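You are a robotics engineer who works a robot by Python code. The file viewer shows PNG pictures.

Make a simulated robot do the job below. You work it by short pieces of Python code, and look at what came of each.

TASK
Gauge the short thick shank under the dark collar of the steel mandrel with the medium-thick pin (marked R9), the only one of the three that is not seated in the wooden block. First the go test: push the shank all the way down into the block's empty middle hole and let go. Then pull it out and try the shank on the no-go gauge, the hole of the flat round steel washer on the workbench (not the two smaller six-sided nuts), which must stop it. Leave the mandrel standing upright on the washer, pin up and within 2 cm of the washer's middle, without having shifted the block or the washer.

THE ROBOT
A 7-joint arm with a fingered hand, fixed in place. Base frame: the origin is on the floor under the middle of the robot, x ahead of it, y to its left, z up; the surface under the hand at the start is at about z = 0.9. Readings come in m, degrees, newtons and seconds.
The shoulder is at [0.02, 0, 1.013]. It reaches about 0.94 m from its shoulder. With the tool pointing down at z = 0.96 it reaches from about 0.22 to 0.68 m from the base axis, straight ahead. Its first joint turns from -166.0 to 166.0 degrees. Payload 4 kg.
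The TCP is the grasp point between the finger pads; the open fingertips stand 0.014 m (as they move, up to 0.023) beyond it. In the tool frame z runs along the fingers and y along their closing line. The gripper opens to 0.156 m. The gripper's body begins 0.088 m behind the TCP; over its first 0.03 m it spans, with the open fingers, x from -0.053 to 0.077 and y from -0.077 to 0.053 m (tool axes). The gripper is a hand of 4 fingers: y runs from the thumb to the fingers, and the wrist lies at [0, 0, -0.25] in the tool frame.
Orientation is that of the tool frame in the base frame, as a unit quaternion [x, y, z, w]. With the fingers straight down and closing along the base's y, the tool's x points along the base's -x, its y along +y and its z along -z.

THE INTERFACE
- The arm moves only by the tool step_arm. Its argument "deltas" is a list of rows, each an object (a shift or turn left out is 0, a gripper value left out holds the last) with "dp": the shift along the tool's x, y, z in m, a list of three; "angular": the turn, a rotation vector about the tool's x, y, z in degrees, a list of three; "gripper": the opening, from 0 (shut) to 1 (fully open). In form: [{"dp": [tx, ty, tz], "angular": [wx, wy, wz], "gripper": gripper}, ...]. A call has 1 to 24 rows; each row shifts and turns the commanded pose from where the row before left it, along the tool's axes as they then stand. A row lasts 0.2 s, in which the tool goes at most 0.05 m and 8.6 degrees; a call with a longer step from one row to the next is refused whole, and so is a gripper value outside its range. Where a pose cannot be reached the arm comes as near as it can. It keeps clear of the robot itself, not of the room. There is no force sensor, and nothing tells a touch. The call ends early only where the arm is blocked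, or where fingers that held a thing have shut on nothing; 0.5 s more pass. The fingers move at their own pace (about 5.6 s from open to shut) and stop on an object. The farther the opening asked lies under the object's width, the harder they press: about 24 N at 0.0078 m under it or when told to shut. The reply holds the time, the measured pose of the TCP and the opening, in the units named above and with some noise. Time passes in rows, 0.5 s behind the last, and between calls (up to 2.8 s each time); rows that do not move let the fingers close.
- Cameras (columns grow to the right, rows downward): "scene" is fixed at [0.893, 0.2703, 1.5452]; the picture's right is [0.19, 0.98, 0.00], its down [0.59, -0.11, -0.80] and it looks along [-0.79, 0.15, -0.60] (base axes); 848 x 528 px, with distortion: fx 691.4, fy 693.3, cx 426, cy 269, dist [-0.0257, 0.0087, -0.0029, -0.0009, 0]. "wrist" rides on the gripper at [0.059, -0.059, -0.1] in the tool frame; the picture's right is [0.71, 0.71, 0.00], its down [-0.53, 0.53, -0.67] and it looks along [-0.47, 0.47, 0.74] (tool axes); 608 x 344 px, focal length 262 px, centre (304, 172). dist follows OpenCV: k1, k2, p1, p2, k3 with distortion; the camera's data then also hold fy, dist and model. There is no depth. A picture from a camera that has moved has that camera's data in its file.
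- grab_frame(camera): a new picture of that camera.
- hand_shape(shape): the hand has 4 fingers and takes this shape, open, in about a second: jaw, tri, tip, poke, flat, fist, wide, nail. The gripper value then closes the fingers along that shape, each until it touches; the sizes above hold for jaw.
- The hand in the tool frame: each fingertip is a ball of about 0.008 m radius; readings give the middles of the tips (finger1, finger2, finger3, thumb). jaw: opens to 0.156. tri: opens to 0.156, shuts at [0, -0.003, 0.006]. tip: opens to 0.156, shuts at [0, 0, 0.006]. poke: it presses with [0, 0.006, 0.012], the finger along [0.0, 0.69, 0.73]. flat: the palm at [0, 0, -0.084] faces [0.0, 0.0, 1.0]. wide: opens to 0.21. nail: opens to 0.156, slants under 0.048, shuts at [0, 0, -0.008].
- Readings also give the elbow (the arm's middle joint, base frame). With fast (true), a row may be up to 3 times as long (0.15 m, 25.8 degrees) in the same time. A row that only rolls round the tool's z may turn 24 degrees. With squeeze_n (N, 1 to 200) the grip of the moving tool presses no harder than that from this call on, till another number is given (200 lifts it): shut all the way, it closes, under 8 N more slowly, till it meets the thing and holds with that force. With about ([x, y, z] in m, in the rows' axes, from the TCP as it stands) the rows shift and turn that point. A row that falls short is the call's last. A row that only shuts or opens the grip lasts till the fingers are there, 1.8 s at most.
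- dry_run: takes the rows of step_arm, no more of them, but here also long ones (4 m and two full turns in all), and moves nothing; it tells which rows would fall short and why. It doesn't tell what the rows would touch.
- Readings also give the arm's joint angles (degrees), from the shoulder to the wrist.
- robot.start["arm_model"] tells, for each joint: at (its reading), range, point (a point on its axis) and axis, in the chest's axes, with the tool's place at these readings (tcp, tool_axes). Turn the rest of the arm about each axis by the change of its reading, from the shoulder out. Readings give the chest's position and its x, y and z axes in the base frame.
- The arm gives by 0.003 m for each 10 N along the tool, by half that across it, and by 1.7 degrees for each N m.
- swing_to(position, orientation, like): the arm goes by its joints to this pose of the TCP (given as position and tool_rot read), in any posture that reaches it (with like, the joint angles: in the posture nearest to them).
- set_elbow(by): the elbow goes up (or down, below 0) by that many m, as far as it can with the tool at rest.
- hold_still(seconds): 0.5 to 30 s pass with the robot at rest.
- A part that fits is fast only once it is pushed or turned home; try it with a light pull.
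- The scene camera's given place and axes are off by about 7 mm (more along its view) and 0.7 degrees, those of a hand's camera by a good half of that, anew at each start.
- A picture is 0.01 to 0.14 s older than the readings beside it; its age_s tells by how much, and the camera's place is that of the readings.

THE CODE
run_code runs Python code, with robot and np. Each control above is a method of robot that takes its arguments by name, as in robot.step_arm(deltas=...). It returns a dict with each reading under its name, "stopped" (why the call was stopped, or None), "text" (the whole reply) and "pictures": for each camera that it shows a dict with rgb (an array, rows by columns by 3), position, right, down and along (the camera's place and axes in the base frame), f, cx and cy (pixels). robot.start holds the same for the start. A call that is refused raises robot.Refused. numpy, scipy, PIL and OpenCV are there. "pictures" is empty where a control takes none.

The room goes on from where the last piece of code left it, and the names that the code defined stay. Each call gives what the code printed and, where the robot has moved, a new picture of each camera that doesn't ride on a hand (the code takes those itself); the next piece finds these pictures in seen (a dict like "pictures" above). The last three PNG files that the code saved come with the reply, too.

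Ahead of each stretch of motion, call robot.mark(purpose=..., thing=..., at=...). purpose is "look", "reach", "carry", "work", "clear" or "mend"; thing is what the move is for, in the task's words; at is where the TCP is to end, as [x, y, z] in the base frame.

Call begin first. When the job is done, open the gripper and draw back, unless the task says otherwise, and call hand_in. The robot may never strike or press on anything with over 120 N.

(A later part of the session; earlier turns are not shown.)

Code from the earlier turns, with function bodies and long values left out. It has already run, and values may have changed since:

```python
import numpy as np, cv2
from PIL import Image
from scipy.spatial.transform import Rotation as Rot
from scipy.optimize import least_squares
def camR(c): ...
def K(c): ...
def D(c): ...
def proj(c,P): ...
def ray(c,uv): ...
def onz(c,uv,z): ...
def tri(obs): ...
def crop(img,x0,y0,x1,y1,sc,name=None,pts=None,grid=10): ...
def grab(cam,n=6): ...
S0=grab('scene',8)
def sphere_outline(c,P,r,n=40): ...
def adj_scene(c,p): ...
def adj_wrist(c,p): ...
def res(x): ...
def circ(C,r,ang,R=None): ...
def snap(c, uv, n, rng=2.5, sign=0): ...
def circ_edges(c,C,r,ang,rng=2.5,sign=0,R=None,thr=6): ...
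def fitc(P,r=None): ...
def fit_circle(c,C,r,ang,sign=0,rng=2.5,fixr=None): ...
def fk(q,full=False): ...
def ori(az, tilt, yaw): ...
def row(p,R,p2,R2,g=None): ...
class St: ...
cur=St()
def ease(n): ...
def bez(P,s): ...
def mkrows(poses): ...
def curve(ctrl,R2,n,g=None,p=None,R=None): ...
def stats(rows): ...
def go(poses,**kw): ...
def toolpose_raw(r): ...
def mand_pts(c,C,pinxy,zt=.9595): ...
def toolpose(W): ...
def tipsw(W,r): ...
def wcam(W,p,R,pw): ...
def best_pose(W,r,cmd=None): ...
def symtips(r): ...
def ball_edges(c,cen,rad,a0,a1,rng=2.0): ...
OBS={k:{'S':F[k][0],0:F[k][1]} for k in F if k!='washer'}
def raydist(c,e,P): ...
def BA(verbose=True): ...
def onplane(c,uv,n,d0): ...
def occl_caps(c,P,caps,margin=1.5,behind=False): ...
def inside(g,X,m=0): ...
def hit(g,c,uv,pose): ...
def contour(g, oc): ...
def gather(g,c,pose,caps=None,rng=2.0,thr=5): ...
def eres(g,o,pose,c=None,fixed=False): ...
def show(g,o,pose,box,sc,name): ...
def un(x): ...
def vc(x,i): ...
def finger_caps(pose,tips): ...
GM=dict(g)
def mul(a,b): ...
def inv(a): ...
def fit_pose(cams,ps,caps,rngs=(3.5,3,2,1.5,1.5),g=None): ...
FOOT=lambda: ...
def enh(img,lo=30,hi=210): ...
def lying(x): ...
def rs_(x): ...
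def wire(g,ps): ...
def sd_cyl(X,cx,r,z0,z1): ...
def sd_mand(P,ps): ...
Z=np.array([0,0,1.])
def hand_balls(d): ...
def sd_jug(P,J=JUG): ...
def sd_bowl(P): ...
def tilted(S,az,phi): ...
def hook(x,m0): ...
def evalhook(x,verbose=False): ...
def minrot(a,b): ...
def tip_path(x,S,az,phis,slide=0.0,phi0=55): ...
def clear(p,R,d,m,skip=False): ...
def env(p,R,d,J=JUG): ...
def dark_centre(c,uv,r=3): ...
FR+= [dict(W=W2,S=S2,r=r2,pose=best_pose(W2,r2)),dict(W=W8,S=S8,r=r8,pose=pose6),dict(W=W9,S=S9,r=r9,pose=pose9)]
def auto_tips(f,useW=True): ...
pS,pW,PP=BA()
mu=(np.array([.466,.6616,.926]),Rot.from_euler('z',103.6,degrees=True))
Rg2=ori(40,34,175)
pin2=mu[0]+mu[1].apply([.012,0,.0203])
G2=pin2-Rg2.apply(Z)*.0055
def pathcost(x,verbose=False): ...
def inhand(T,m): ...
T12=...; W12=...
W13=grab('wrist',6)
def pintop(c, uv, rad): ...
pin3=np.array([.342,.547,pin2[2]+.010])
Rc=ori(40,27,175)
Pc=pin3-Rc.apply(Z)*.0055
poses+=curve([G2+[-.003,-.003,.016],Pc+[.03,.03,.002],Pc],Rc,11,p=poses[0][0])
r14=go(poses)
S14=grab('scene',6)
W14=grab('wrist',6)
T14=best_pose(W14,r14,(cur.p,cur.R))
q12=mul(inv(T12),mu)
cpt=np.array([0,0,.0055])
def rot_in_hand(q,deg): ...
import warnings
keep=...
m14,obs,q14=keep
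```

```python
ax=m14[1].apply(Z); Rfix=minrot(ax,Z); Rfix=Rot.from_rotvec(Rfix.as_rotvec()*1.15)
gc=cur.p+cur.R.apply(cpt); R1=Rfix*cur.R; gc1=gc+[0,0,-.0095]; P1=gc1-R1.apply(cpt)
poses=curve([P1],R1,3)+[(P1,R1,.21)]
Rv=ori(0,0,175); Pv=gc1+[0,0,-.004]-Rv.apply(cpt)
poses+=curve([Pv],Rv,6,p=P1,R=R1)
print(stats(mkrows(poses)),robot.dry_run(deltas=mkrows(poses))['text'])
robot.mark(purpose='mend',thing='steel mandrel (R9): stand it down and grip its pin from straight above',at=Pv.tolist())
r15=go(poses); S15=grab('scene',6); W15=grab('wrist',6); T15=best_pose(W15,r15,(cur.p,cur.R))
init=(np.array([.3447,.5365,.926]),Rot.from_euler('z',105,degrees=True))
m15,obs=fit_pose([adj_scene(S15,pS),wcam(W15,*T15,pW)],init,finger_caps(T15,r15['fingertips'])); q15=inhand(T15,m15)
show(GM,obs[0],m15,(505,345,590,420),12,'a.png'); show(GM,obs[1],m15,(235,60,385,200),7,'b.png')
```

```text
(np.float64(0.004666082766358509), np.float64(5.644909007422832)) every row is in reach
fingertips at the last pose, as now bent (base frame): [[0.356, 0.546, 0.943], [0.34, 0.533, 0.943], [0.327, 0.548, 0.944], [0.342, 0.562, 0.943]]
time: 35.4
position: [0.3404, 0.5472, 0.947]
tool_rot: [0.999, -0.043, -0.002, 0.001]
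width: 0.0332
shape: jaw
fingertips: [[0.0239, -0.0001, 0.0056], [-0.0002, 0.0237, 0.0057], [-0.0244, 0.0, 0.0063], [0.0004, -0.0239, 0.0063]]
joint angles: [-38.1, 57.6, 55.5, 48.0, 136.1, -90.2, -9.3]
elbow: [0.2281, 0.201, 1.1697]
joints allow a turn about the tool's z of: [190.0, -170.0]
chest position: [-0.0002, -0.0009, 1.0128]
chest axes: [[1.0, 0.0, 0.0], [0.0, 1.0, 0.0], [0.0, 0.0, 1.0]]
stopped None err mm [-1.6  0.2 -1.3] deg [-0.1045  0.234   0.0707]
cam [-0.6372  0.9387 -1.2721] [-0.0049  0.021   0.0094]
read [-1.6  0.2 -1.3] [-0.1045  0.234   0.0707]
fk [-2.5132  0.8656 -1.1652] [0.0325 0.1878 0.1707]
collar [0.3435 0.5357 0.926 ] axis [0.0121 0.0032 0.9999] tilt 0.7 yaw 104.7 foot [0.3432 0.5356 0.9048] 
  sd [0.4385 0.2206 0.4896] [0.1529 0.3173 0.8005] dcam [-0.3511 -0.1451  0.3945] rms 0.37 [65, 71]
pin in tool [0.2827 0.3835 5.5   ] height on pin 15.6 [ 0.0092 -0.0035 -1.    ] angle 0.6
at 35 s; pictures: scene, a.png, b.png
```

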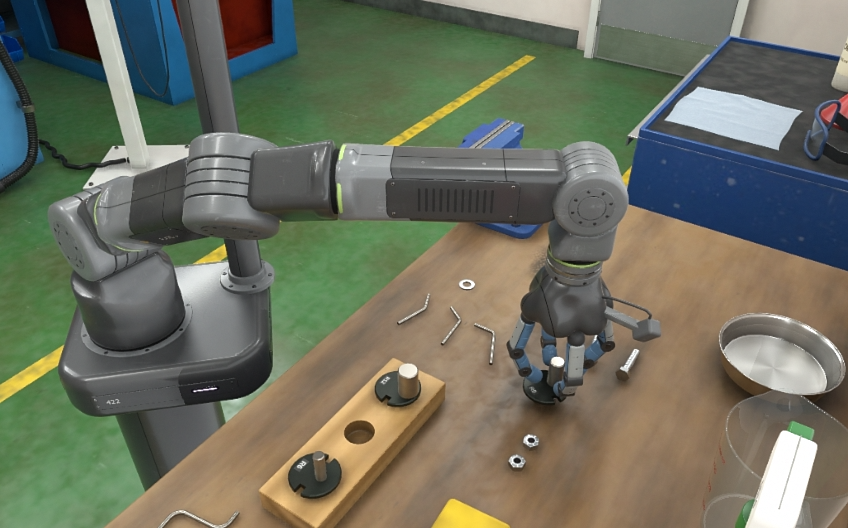

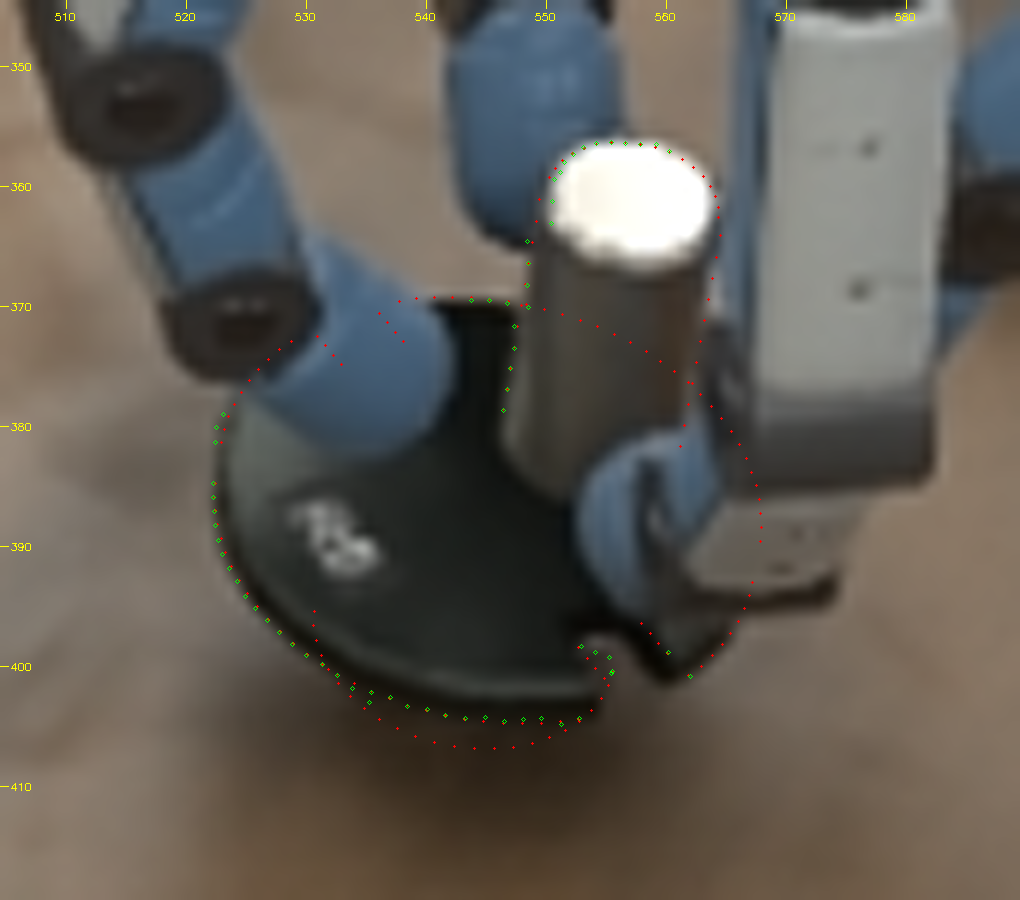

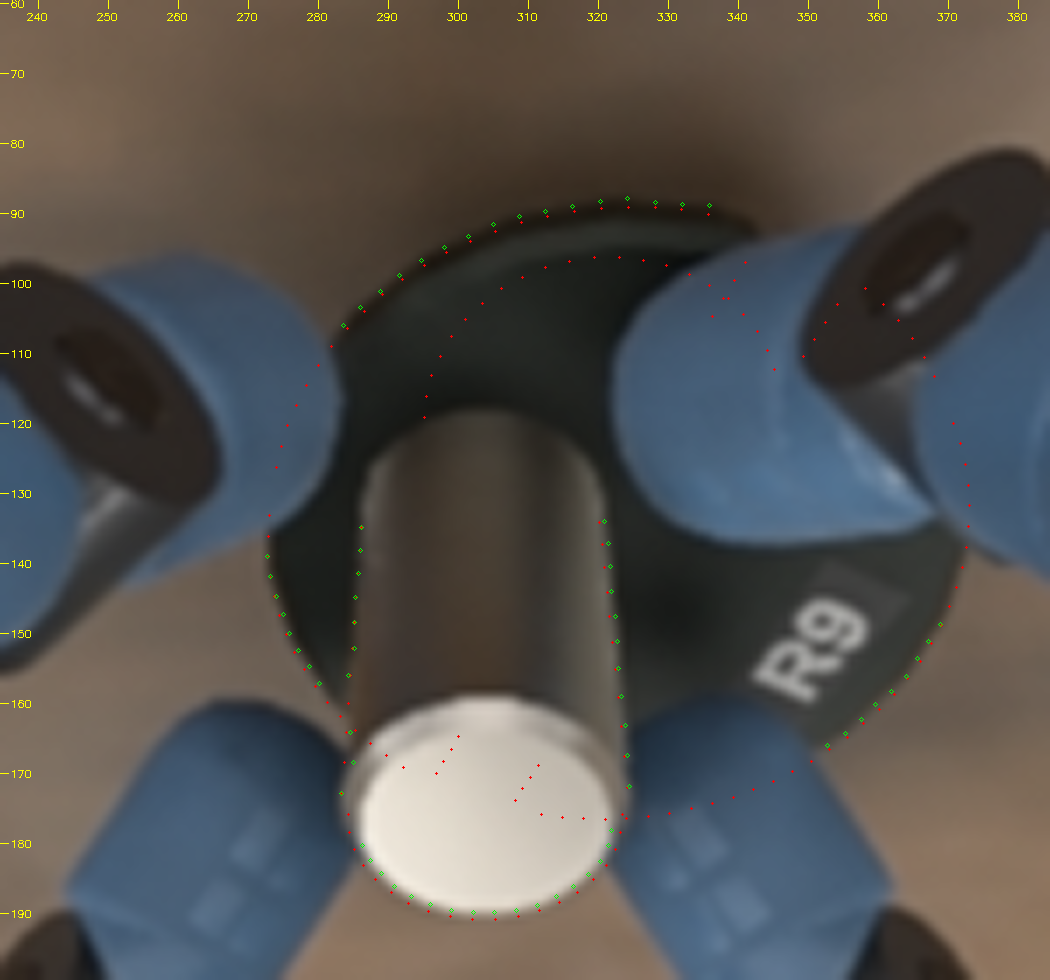

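```python
robot.mark(purpose='reach',thing='steel mandrel with the medium-thick pin (R9)',at=Pv.tolist())
r16=go([(Pv,Rv,.088)]); W16=grab('wrist',6); S16=grab('scene',6)
m16,obs=fit_pose([adj_scene(S16,pS),wcam(W16,*T15,pW)],m15,finger_caps(T15,r16['fingertips'])); q16=inhand(T15,m16)
crop(W16['rgb'],235,60,385,200,7,'a.png')
if abs(np.array(r16['fingertips'])[:,:2]).max(1).std()<.0015:
    Pm=np.array([.350,.475,Pv[2]+.014])
    poses=curve([Pv+[0,0,.014],Pm+[-.003,.03,0],Pm],Rv,9)
    robot.mark(purpose='carry',thing='steel mandrel (R9) to the empty middle hole of the wooden block',at=Pm.tolist())
    r17=go(poses); S17=grab('scene',6); W17=grab('wrist',6); T17=best_pose(W17,r17,(cur.p,cur.R))
    m17,obs=fit_pose([adj_scene(S17,pS),wcam(W17,*T17,pW)],mul(T17,q16),finger_caps(T17,r17['fingertips'])); q17=inhand(T17,m17)
    crop(W17['rgb'],235,60,385,200,7,'b.png')
```

```text
time: 36.8
position: [0.3404, 0.5472, 0.9465]
tool_rot: [0.999, -0.043, -0.001, 0.0]
width: 0.0184
shape: jaw
fingertips: [[0.0141, -0.0008, 0.0057], [-0.0005, 0.0137, 0.0047], [-0.0141, -0.0002, 0.0033], [0.0006, -0.0137, 0.0051]]
joint angles: [-38.0, 57.6, 55.5, 48.2, 136.0, -90.0, -9.1]
elbow: [0.2299, 0.2007, 1.1709]
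joints allow a turn about the tool's z of: [190.0, -170.0]
chest position: [-0.0002, -0.0009, 1.0128]
chest axes: [[1.0, 0.0, 0.0], [0.0, 1.0, 0.0], [0.0, 0.0, 1.0]]
stopped None err mm [-1.6  0.2 -1.8] deg [0.005  0.1145 0.0707]
collar [0.3426 0.5359 0.9265] axis [ 0.0349 -0.0001  0.9994] tilt 2.0 yaw 105.0 foot [0.3418 0.5359 0.9053] 
  sd [0.3819 0.2009 0.4275] [0.1886 0.5984 0.8294] dcam [ 0.0374 -0.5975  0.1136] rms 0.33 [62, 42]
pin in tool [-0.3798  0.2614  5.5   ] height on pin 14.9 [ 0.0323 -0.0022 -0.9995] angle 1.9
time: 39.0
position: [0.3488, 0.4762, 0.9596]
tool_rot: [0.999, -0.043, 0.0, -0.001]
width: 0.0178
shape: jaw
fingertips: [[0.0141, -0.0008, 0.0057], [-0.0005, 0.0137, 0.0047], [-0.0139, -0.0006, 0.005], [0.0006, -0.0137, 0.0051]]
joint angles: [-22.3, 47.4, 60.1, 69.2, 140.2, -84.0, -8.3]
elbow: [0.2411, 0.1269, 1.2193]
joints allow a turn about the tool's z of: [190.0, -170.0]
chest position: [-0.0002, -0.0009, 1.0128]
chest axes: [[1.0, 0.0, 0.0], [0.0, 1.0, 0.0], [0.0, 0.0, 1.0]]
stopped None err mm [-1.2  1.2 -2.7] deg [ 0.1145 -0.005   0.0707]
cam [-1.0896  1.8567 -2.3252] [0.2428 0.0008 0.0226]
read [-1.2  1.2 -2.7] [ 0.1145 -0.005   0.0707]
fk [-2.8862  1.5627 -1.955 ] [0.1314 0.0688 0.1514]
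collar [0.3503 0.465  0.9399] axis [0.0104 0.0013 0.9999] tilt 0.6 yaw 104.2 foot [0.3501 0.4649 0.9187] 
  sd [0.5511 0.2077 0.6131] [0.2997 0.4369 0.4766] dcam [-0.3075 -0.004   0.584 ] rms 0.41 [63, 23]
pin in tool [-0.7238  0.0779  5.5   ] height on pin 14.6 [ 0.0097 -0.005  -0.9999] angle 0.6
at 39 s; pictures: scene, a.png, b.png
```

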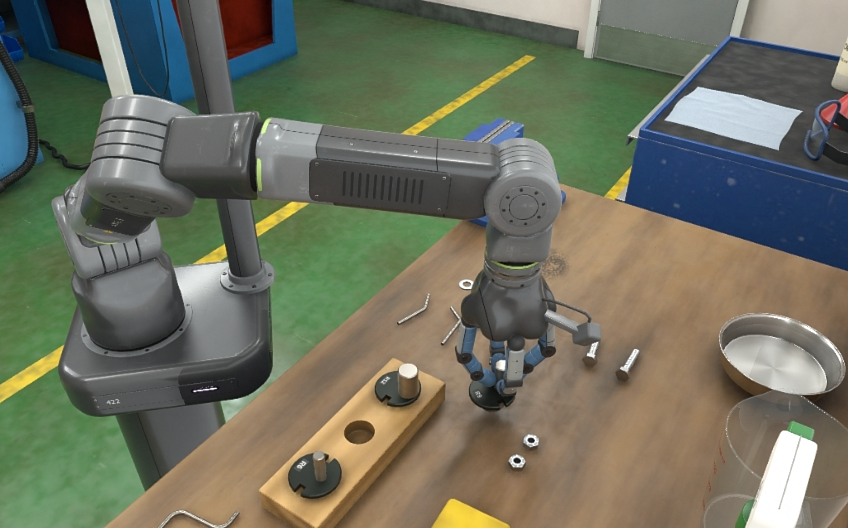

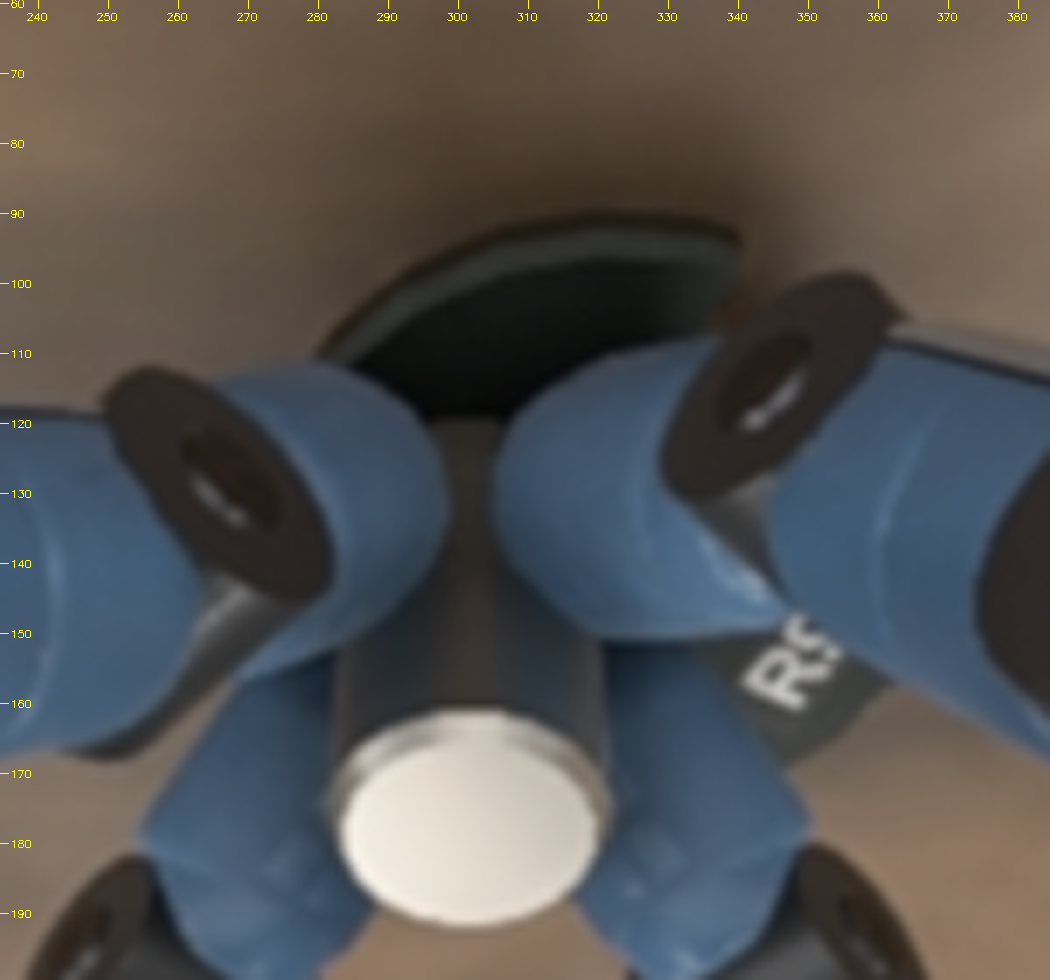

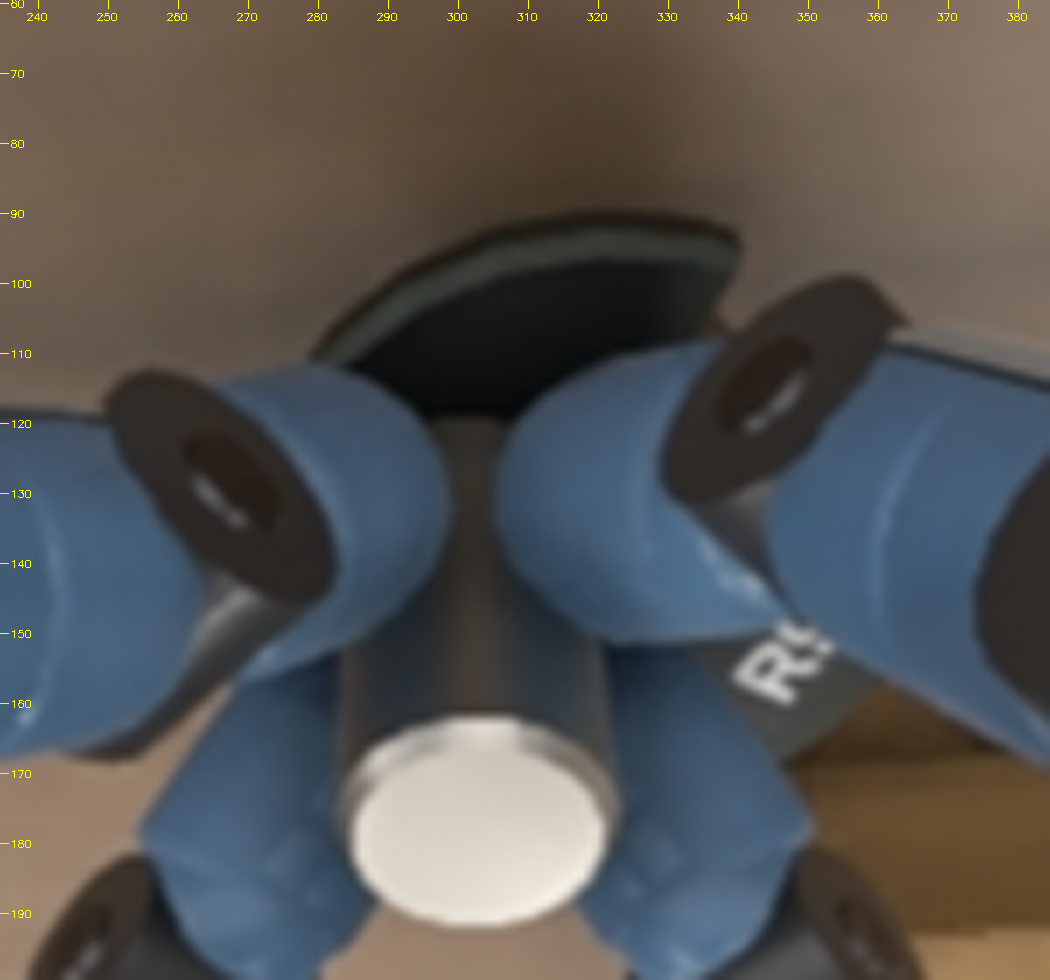

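```python
cur.p,cur.R=T17[0].copy(),T17[1]
Sa0=adj_scene(S0,pS); zb=.9296
H=fit_circle(Sa0,onz(Sa0,(359,431.8),zb)[0],.0172,np.arange(0,360,6),1); print('hole',H[:3])
FT=np.array([0,0,-.0235]); foot_t=q17[0]+q17[1].apply(FT)
Rh=ori(0,0,180); Ph=H[0]+[0,0,.06]-Rh.apply(foot_t)
poses=curve([cur.p+[.01,-.01,.07],Ph+[.02,.08,.012],Ph],Rh,13)
for p,R,_ in poses:
    f=p+R.apply(foot_t); print(f,round(np.linalg.norm((f-PP['R12'])[:2]),3))
print(stats(mkrows(poses)),robot.dry_run(deltas=mkrows(poses))['text'])
robot.mark(purpose='carry',thing='steel mandrel (R9) to the empty middle hole of the wooden block',at=Ph.tolist())
r18=go(poses); S18=grab('scene',10); W18=grab('wrist',10); T18=best_pose(W18,r18,(cur.p,cur.R))
Wa=wcam(W18,*T18,pW)
m18,obs=fit_pose([adj_scene(S18,pS),Wa],mul(T18,q17),finger_caps(T18,r18['fingertips'])); q18=inhand(T18,m18)
crop(W18['rgb'],130,0,500,200,4,'a.png',pts=proj(Wa,circ(H[0],H[1],np.arange(0,360,10))))
show(GM,obs[0],m18,(310,330,430,455),8,'b.png'); show(GM,obs[1],m18,(235,60,385,200),7,'c.png')
```

```text
hole (array([0.3739, 0.3041, 0.9296]), np.float64(0.017171678125569273), np.float64(0.0001427879354461839))
[0.3505 0.4645 0.9194] 0.098
[0.3521 0.4626 0.9279] 0.097
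[0.3549 0.4584 0.9403] 0.093
[0.3592 0.4505 0.9544] 0.087
[0.3647 0.438  0.968 ] 0.077
[0.3705 0.4208 0.9793] 0.065
[0.3756 0.3999 0.9873] 0.054
[0.379  0.377  0.9918] 0.047
[0.38   0.3541 0.9933] 0.049
[0.379  0.3338 0.9928] 0.058
[0.3768 0.3178 0.9914] 0.067
[0.3747 0.3076 0.9901] 0.074
[0.3739 0.3041 0.9896] 0.076
(np.float64(0.023639650869167722), np.float64(0.5931806536334512)) every row is in reach
fingertips at the last pose, as now bent (base frame): [[0.385, 0.315, 1.03], [0.371, 0.301, 1.03], [0.357, 0.315, 1.03], [0.371, 0.329, 1.03]]
time: 41.9
position: [0.3697, 0.315, 1.0347]
tool_rot: [1.0, -0.001, 0.001, 0.001]
width: 0.0178
shape: jaw
fingertips: [[0.0141, -0.0008, 0.0057], [-0.0005, 0.0137, 0.0047], [-0.0139, -0.0006, 0.005], [0.0006, -0.0137, 0.0051]]
joint angles: [15.1, 33.3, 80.7, 89.3, 147.0, -85.6, -23.1]
elbow: [0.2066, -0.0142, 1.2816]
joints allow a turn about the tool's z of: [200.0, -170.0]
chest position: [-0.0002, -0.0009, 1.0128]
chest axes: [[1.0, 0.0, 0.0], [0.0, 1.0, 0.0], [0.0, 0.0, 1.0]]
stopped None err mm [-1.3904 -0.6594  1.5495] deg [-0.1146 -0.1146 -0.1146]
cam [-0.0152  0.2487  1.4833] [ 0.0346 -0.1271 -0.2408]
read [-1.3904 -0.6594  1.5495] [-0.1146 -0.1146 -0.1146]
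fk [-0.8239 -0.6777  0.8533] [-0.1275 -0.0416 -0.1652]
collar [0.3733 0.3048 1.0137] axis [ 0.0131 -0.0235  0.9996] tilt 1.5 yaw 107.9 foot [0.373  0.3053 0.9924] 
  sd [0.4247 0.0947 0.4621] [0.1977 0.3581 0.359 ] dcam [-0.1308  0.2426  0.3754] rms 0.40 [59, 49]
pin in tool [-0.551  -0.4989  5.5   ] height on pin 15.0 [ 0.0148  0.0247 -0.9996] angle 1.7
at 42 s; pictures: scene, a.png, b.png, c.png
```

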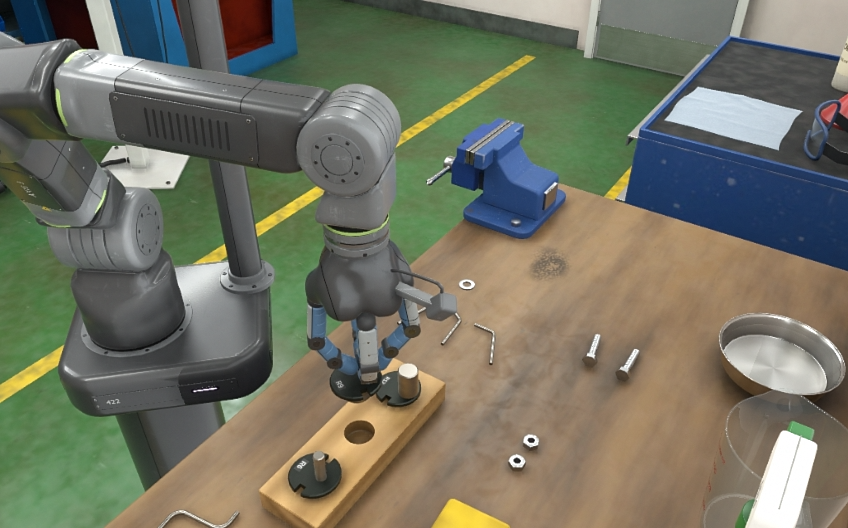

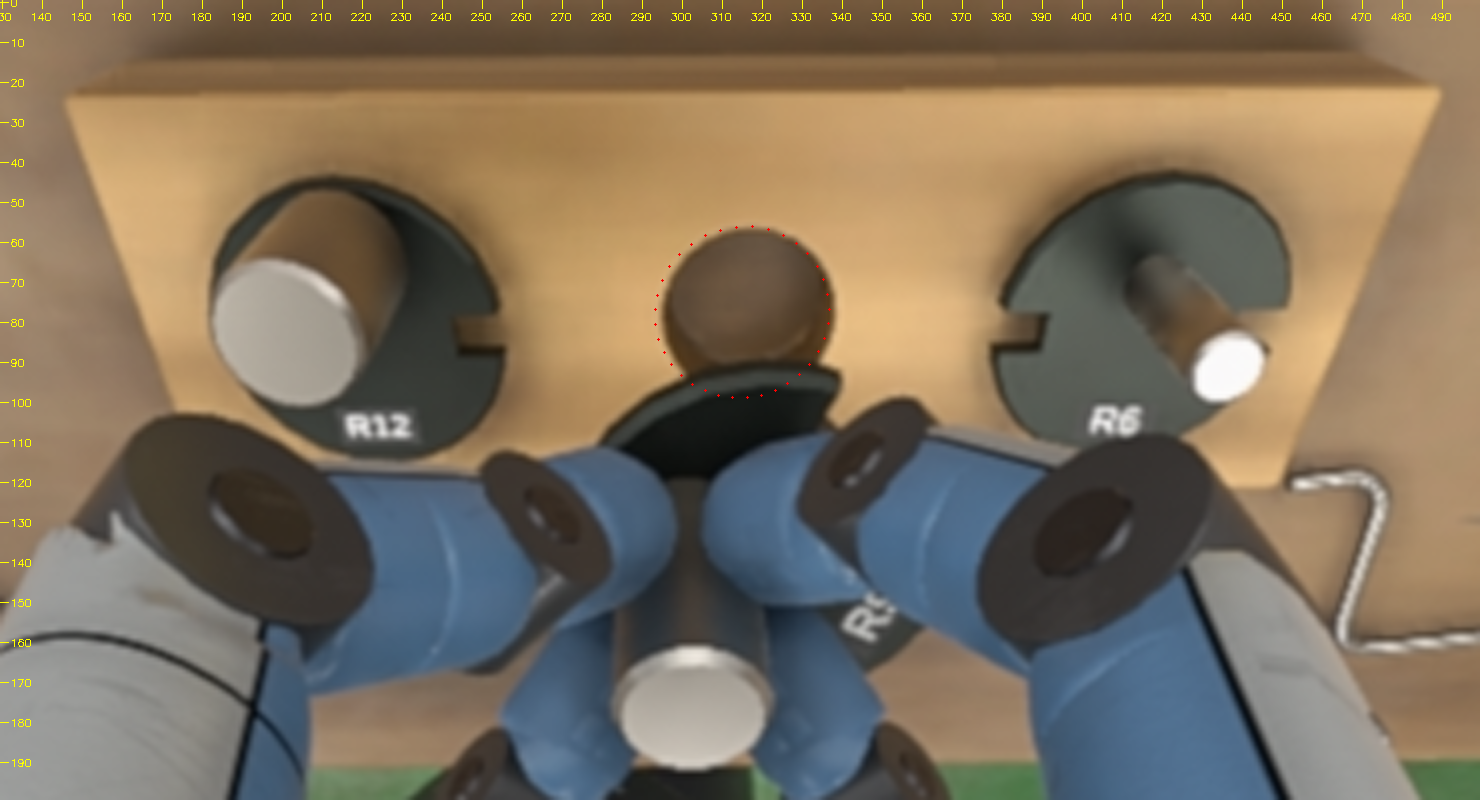

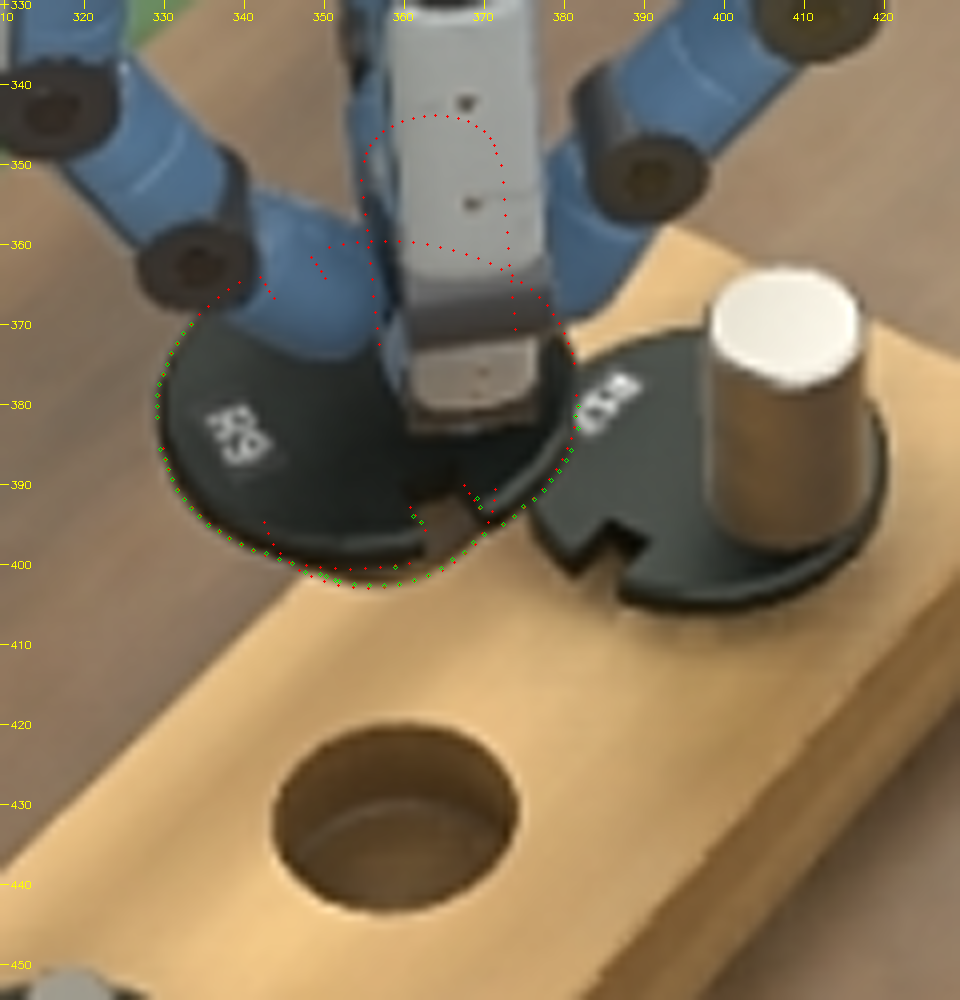

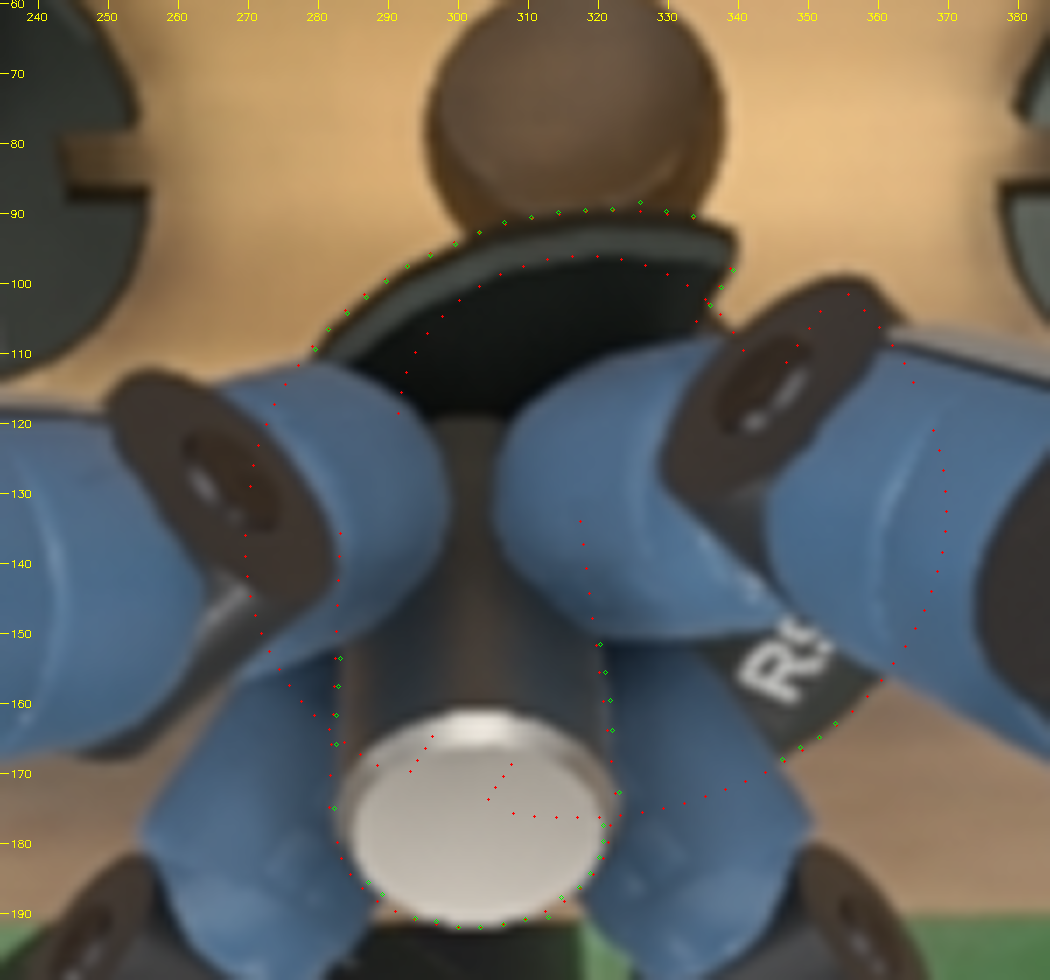

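```python
FR.append(dict(W=W18,S=S18,r=r18,pose=T18,tips=symtips(r18))); FR.append(dict(W=W15,S=S15,r=r15,pose=T15)); auto_tips(FR[6])
Hw=fit_circle(Wa,H[0],.0172,np.arange(-75,165,5),1); print('hole wrist',Hw[:3])
OBS['hole']={'S':tuple(proj(Sa0,H[0])[0]),5:tuple(proj(Wa,Hw[0])[0])}
OBS['c2'][5]=(146,23.7); OBS['c4']={'S':(258.7,489.7),5:(449.3,121.3)}
OBS['R12'][5]=(202.3,83.3); OBS['R6'][5]=(436.3,91.3)
pS,pW,PP=BA()
for k in ['hole','R12','R6','c1','c2','c4']: print(k,PP[k])
T18f=FR[5]['fit']; T15f=FR[6]['fit']; Sa=adj_scene(S18,pS); Wa=wcam(W18,*T18f,pW); zb=PP['hole'][2]
print('hole by wrist',fit_circle(Wa,PP['hole'],.0172,np.arange(-75,165,5),1)[:3],'by scene',fit_circle(Sa,PP['hole'],.0172,np.arange(0,360,5),1)[:3])
m15,_=fit_pose([adj_scene(S15,pS),wcam(W15,*T15f,pW)],m15,finger_caps(T15f,r15['fingertips'])); q15=inhand(T15f,m15)
m18,_=fit_pose([Sa,Wa],m18,finger_caps(T18f,r18['fingertips'])); q18=inhand(T18f,m18)
print('tool',T18f[0],'foot',m18[0]+m18[1].apply(FT))
f15=inv(T15f)[0]+T15f[1].inv().apply(m15[0]+FT); f15=f15+np.array([.707,.707,0])*-.0017+np.array([-.707,.707,0])*.0008
print('foot by difference',T18f[0]+T18f[1].apply(f15))
# seated neighbours: collar height
for k,e,rp in (('R12',.015,.012),('R6',.009,.006)):
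    g=dict(GM,e=e,rp=rp); R=Rot.from_euler('z',44.5,degrees=True); c0=PP[k]-R.apply([e,0,.035])
    ps=(c0,R)
    for rg in (3,2,1.5):
        obs=[gather(g,c,ps,finger_caps(T18f,r18['fingertips']) if c is Wa else None,rg) for c in (adj_scene(S0,pS),Wa)]
        o=least_squares(lambda x:np.concatenate([eres(g,ob,(x,R),None,True)[np.isin(ob['K'],(1,5,6))] for ob in obs]),ps[0],x_scale=1e-3,loss='soft_l1',f_scale=.4); ps=(o.x,R)
    print(k,'collar',ps[0],np.std(o.fun))
```

```text
hole wrist (array([0.3747, 0.3031, 0.9296]), np.float64(0.017057872847147857), np.float64(6.351888561256458e-05))
cost 75.7935550603607 522 S [-0.0013  0.0012 -0.0044] [ 0.4142 -0.095  -0.4571] W [-0.0002  0.0028  0.0049] [0.2316 0.2804 0.1963] zwire 0.9040974557305097 rtip 0.008221576779643872
[[ 0.062  -0.3015 -0.0829]
 [ 0.5068 -0.0653 -0.5469]
 [ 0.1065 -0.2226 -0.0326]
 [-0.381   0.32    0.2074]
 [-0.0742  0.0224  0.5653]
 [-0.1049  0.8757  0.0913]
 [-0.0753 -0.5226 -0.1369]]
hole [0.3746 0.304  0.93  ]
R12 [0.3329 0.3676 0.973 ]
R6 [0.4341 0.258  0.9736]
c1 [0.2632 0.361  0.9293]
c2 [0.3188 0.4159 0.9296]
c4 [0.4315 0.1924 0.9301]
hole by wrist (array([0.3747, 0.3042, 0.93  ]), np.float64(0.017028222978942378), np.float64(6.452862544115045e-05)) by scene (array([0.3745, 0.3039, 0.93  ]), np.float64(0.01716234082605637), np.float64(0.00014108691879777916))
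collar [0.3437 0.5356 0.926 ] axis [0.0091 0.0032 1.    ] tilt 0.6 yaw 104.3 foot [0.3435 0.5355 0.9047] 
  sd [0.402  0.2087 0.4586] [0.1541 0.3218 0.8588] dcam [-0.1152  0.1783  0.4642] rms 0.37 [65, 72]
pin in tool [ 0.5468 -0.0809  5.5   ] height on pin 15.5 [ 0.0062 -0.0033 -1.    ] angle 0.4
collar [0.3736 0.3047 1.0139] axis [ 0.0356 -0.0439  0.9984] tilt 3.2 yaw 108.4 foot [0.3729 0.3056 0.9927] 
  sd [0.3962 0.1025 0.4375] [0.202  0.4967 0.6763] dcam [ 0.0482 -0.7861  0.1658] rms 0.44 [58, 28]
pin in tool [0.116  0.8597 5.5   ] height on pin 14.5 [ 0.0375  0.0448 -0.9983] angle 3.3
tool [0.3702 0.3162 1.0345] foot [0.3728 0.3057 0.9904]
foot by difference [0.373  0.3055 0.9901]
R12 collar [0.322  0.357  0.9374] 0.22386054074650757
R6 collar [0.4277 0.2512 0.9374] 0.40433803865754847
at 42 s; pictures: none, as the robot has not moved
```

```python
cur.p,cur.R=T18f[0].copy(),T18f[1]
HC=np.array([.3746,.3041,.930]); foot=np.array([.373,.3055,.9902]); foot_t=cur.R.inv().apply(foot-cur.p)
axis_t=cur.R.inv().apply([.013,-.018,1]); Ri=minrot(cur.R.apply(axis_t),Z)*cur.R
Pi=HC+[0,0,.004]-Ri.apply(foot_t)
robot.mark(purpose='carry',thing='steel mandrel (R9) to the empty middle hole of the wooden block',at=Pi.tolist())
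r19=go(curve([Pi+[0,0,.02],Pi],Ri,8)); S19=grab('scene',10); W19=grab('wrist',10); T19=best_pose(W19,r19,(cur.p,cur.R))
NB={'R12':(dict(GM,e=.015,rp=.012),np.array([.322,.357,.9374])),'R6':(dict(GM,e=.009,rp=.006),np.array([.4277,.2512,.9374]))}; Rn=Rot.from_euler('z',44.5,degrees=True)
def locate(W,T,r):
    p=T[0].copy()
    for rg in (3.5,2.5,1.5,1.5):
        c=wcam(W,p,T[1],pW); caps=finger_caps((p,T[1]),r['fingertips']); ob=[(g,gather(g,c,(c0,Rn),caps,rg),c0) for g,c0 in NB.values()]
        o=least_squares(lambda x:np.concatenate([eres(g,o_,(c0-x,Rn),None,True)[np.isin(o_['K'],(1,5,6))] for g,o_,c0 in ob]),np.zeros(3),x_scale=1e-3,loss='soft_l1',f_scale=.4); p=p+o.x
    print('tool by neighbours',p,(p-T[0])*1e3,np.std(o.fun),len(o.fun)); return p,T[1]
T19v=locate(W19,T19,r19); print('foot-hole',(T19v[0]+T19v[1].apply(foot_t)-HC)*1e3)
m19,obs=fit_pose([adj_scene(S19,pS),wcam(W19,*T19v,pW)],mul(T19v,q17),finger_caps(T19v,r19['fingertips'])); q19=inhand(T19v,m19); print('fit foot-hole',(m19[0]+m19[1].apply(FT)-HC)*1e3)
crop(W19['rgb'],80,0,560,200,3,'a.png'); show(GM,obs[0],m19,(315,370,410,460),10,'b.png')
```

```text
time: 43.9
position: [0.3708, 0.3148, 0.9773]
tool_rot: [1.0, -0.001, 0.006, 0.01]
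width: 0.0177
shape: jaw
fingertips: [[0.0141, -0.0008, 0.0057], [-0.0005, 0.0137, 0.0047], [-0.0139, -0.0006, 0.005], [0.0006, -0.0137, 0.0051]]
joint angles: [13.9, 35.5, 77.4, 95.7, 143.5, -79.0, -20.5]
elbow: [0.2177, -0.0122, 1.2739]
joints allow a turn about the tool's z of: [200.0, -170.0]
chest position: [-0.0002, -0.0009, 1.0128]
chest axes: [[1.0, 0.0, 0.0], [0.0, 1.0, 0.0], [0.0, 0.0, 1.0]]
stopped None err mm [-0.4676 -0.7681 -0.7983] deg [-0.0599  0.1595  0.0704]
cam [ 0.6447 -0.845  -0.8619] [-0.1776  0.0753 -0.0349]
read [-0.4676 -0.7681 -0.7983] [-0.0599  0.1595  0.0704]
fk [-0.1022 -1.5923 -0.7347] [-0.1774  0.1589  0.0193]
tool by neighbours [0.3711 0.3149 0.9779] [-0.2274  0.4171  0.6163] 0.17477333158812688 72
foot-hole [-0.2997 -0.7568  3.8383]
collar [0.3744 0.303  0.9568] axis [ 0.0041 -0.0089  1.    ] tilt 0.6 yaw 107.6 foot [0.3744 0.3032 0.9355] 
  sd [0.3677 0.1022 0.4369] [0.188  0.4039 0.4643] dcam [ 0.136  -0.5373  0.0716] rms 0.33 [50, 40]
pin in tool [-0.233   0.5465  5.5   ] height on pin 15.5 [ 0.0166  0.0302 -0.9994] angle 2.0
fit foot-hole [-0.2562 -0.861   3.2635]
at 44 s; pictures: scene, a.png, b.png
```

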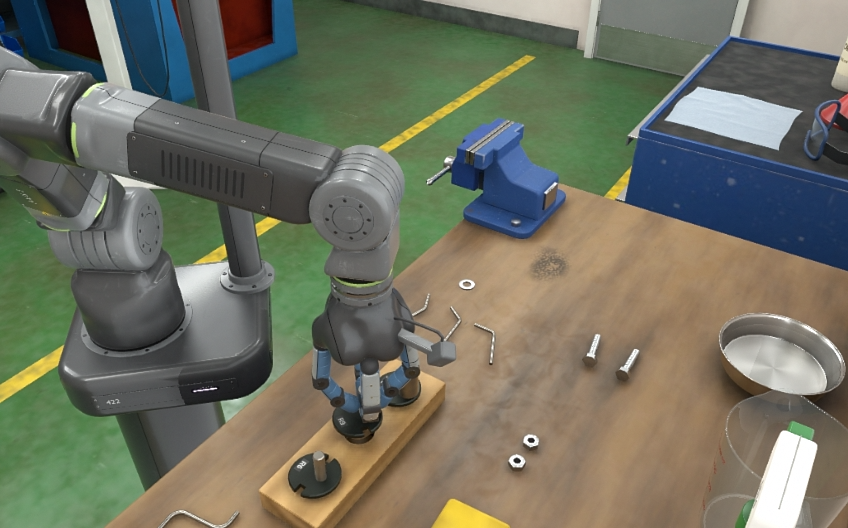

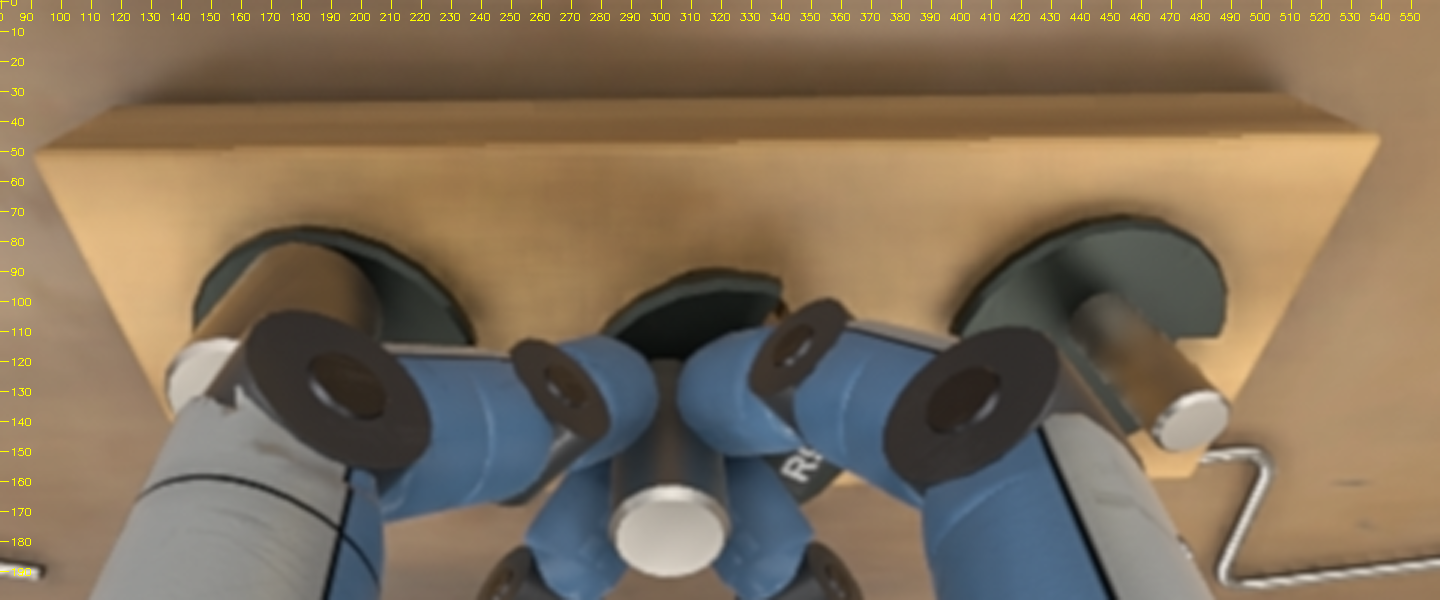

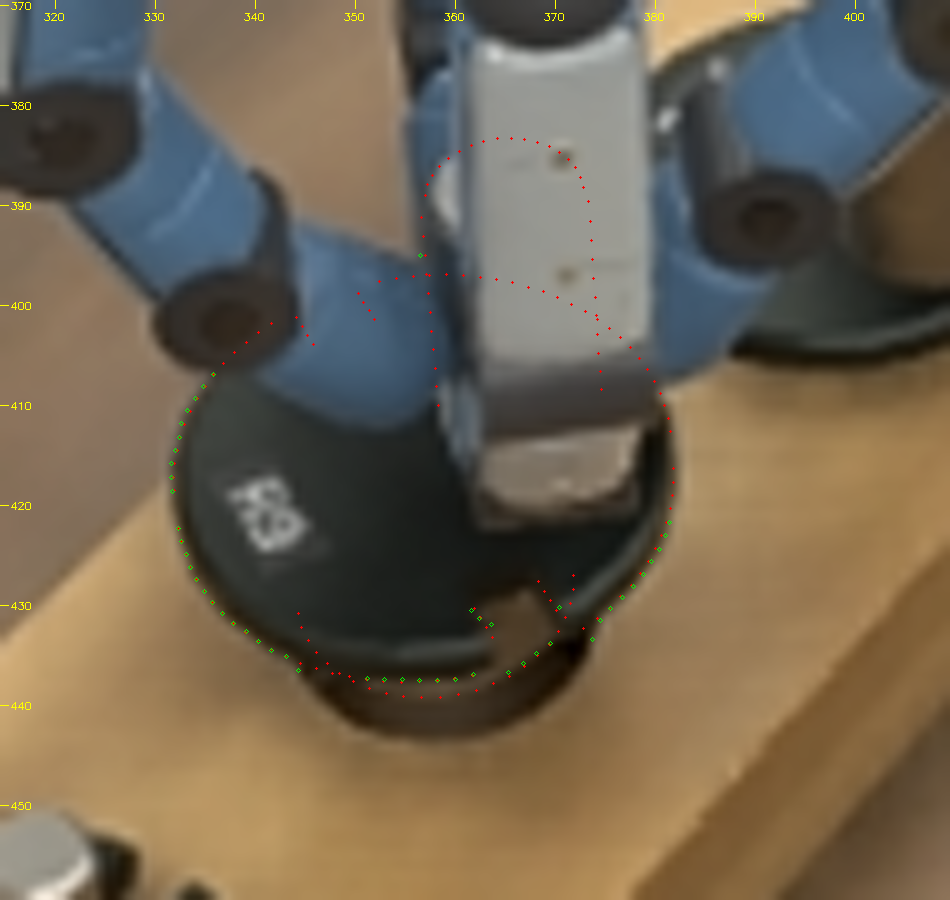

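```python
cur.p=T19v[0].copy(); Pa=cur.p+[.0003,.0008,0]
robot.mark(purpose='work',thing='go test: push the shank of mandrel R9 down into the middle hole',at=(Pa-[0,0,.0198]).tolist())
r20=go([(Pa-[0,0,z],Ri) for z in (.0007,.002,.004,.006,.008,.0095)]); S20=grab('scene',8); W20=grab('wrist',8); T20=best_pose(W20,r20,(cur.p,cur.R))
T20v=locate(W20,T20,r20); print('foot-hole',(T20v[0]+T20v[1].apply(foot_t)-HC)*1e3)
m20,obs=fit_pose([adj_scene(S20,pS),wcam(W20,*T20v,pW)],mul(T20v,q19),finger_caps(T20v,r20['fingertips'])); q20=inhand(T20v,m20); print('fit foot-hole',(m20[0]+m20[1].apply(FT)-HC)*1e3)
Image.fromarray(np.hstack([crop(W['rgb'],255,70,365,200,5) for W in (W19,W20)])).save('a.png'); show(GM,obs[0],m20,(315,370,410,460),10,'b.png')
```

```text
time: 45.4
position: [0.373, 0.3148, 0.9704]
tool_rot: [1.0, -0.001, 0.006, 0.012]
width: 0.0177
shape: jaw
fingertips: [[0.0141, -0.0008, 0.0057], [-0.0005, 0.0137, 0.0047], [-0.0139, -0.0006, 0.005], [0.0006, -0.0137, 0.0051]]
joint angles: [13.4, 36.1, 76.7, 96.2, 142.9, -78.1, -20.1]
elbow: [0.2196, -0.0109, 1.2683]
joints allow a turn about the tool's z of: [200.0, -170.0]
chest position: [-0.0002, -0.0009, 1.0128]
chest axes: [[1.0, 0.0, 0.0], [0.0, 1.0, 0.0], [0.0, 0.0, 1.0]]
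stopped None err mm [ 1.6348 -0.9167  1.9836] deg [-0.289   0.1599  0.0687]
cam [1.1967 0.343  0.227 ] [-0.1639  0.0966 -0.0476]
read [ 1.6348 -0.9167  1.9836] [-0.289   0.1599  0.0687]
fk [ 0.8115 -0.6608  0.7853] [-0.1508  0.169  -0.0177]
tool by neighbours [0.3722 0.3157 0.9697] [-0.4052  0.3969  0.3146] 0.25395213666115407 61
foot-hole [ 0.7979 -0.0208 -4.3363]
collar [0.3755 0.3038 0.9487] axis [ 0.013  -0.01    0.9999] tilt 0.9 yaw 107.4 foot [0.3753 0.304  0.9274] 
  sd [0.3716 0.1061 0.4532] [0.1968 0.4552 0.4856] dcam [ 0.2293 -0.6364 -0.0164] rms 0.32 [56, 40]
pin in tool [-0.0608  0.5466  5.5   ] height on pin 15.4 [ 0.0254  0.0324 -0.9992] angle 2.4
fit foot-hole [ 0.6391 -0.051  -4.8462]
at 45 s; pictures: scene, a.png, b.png
```

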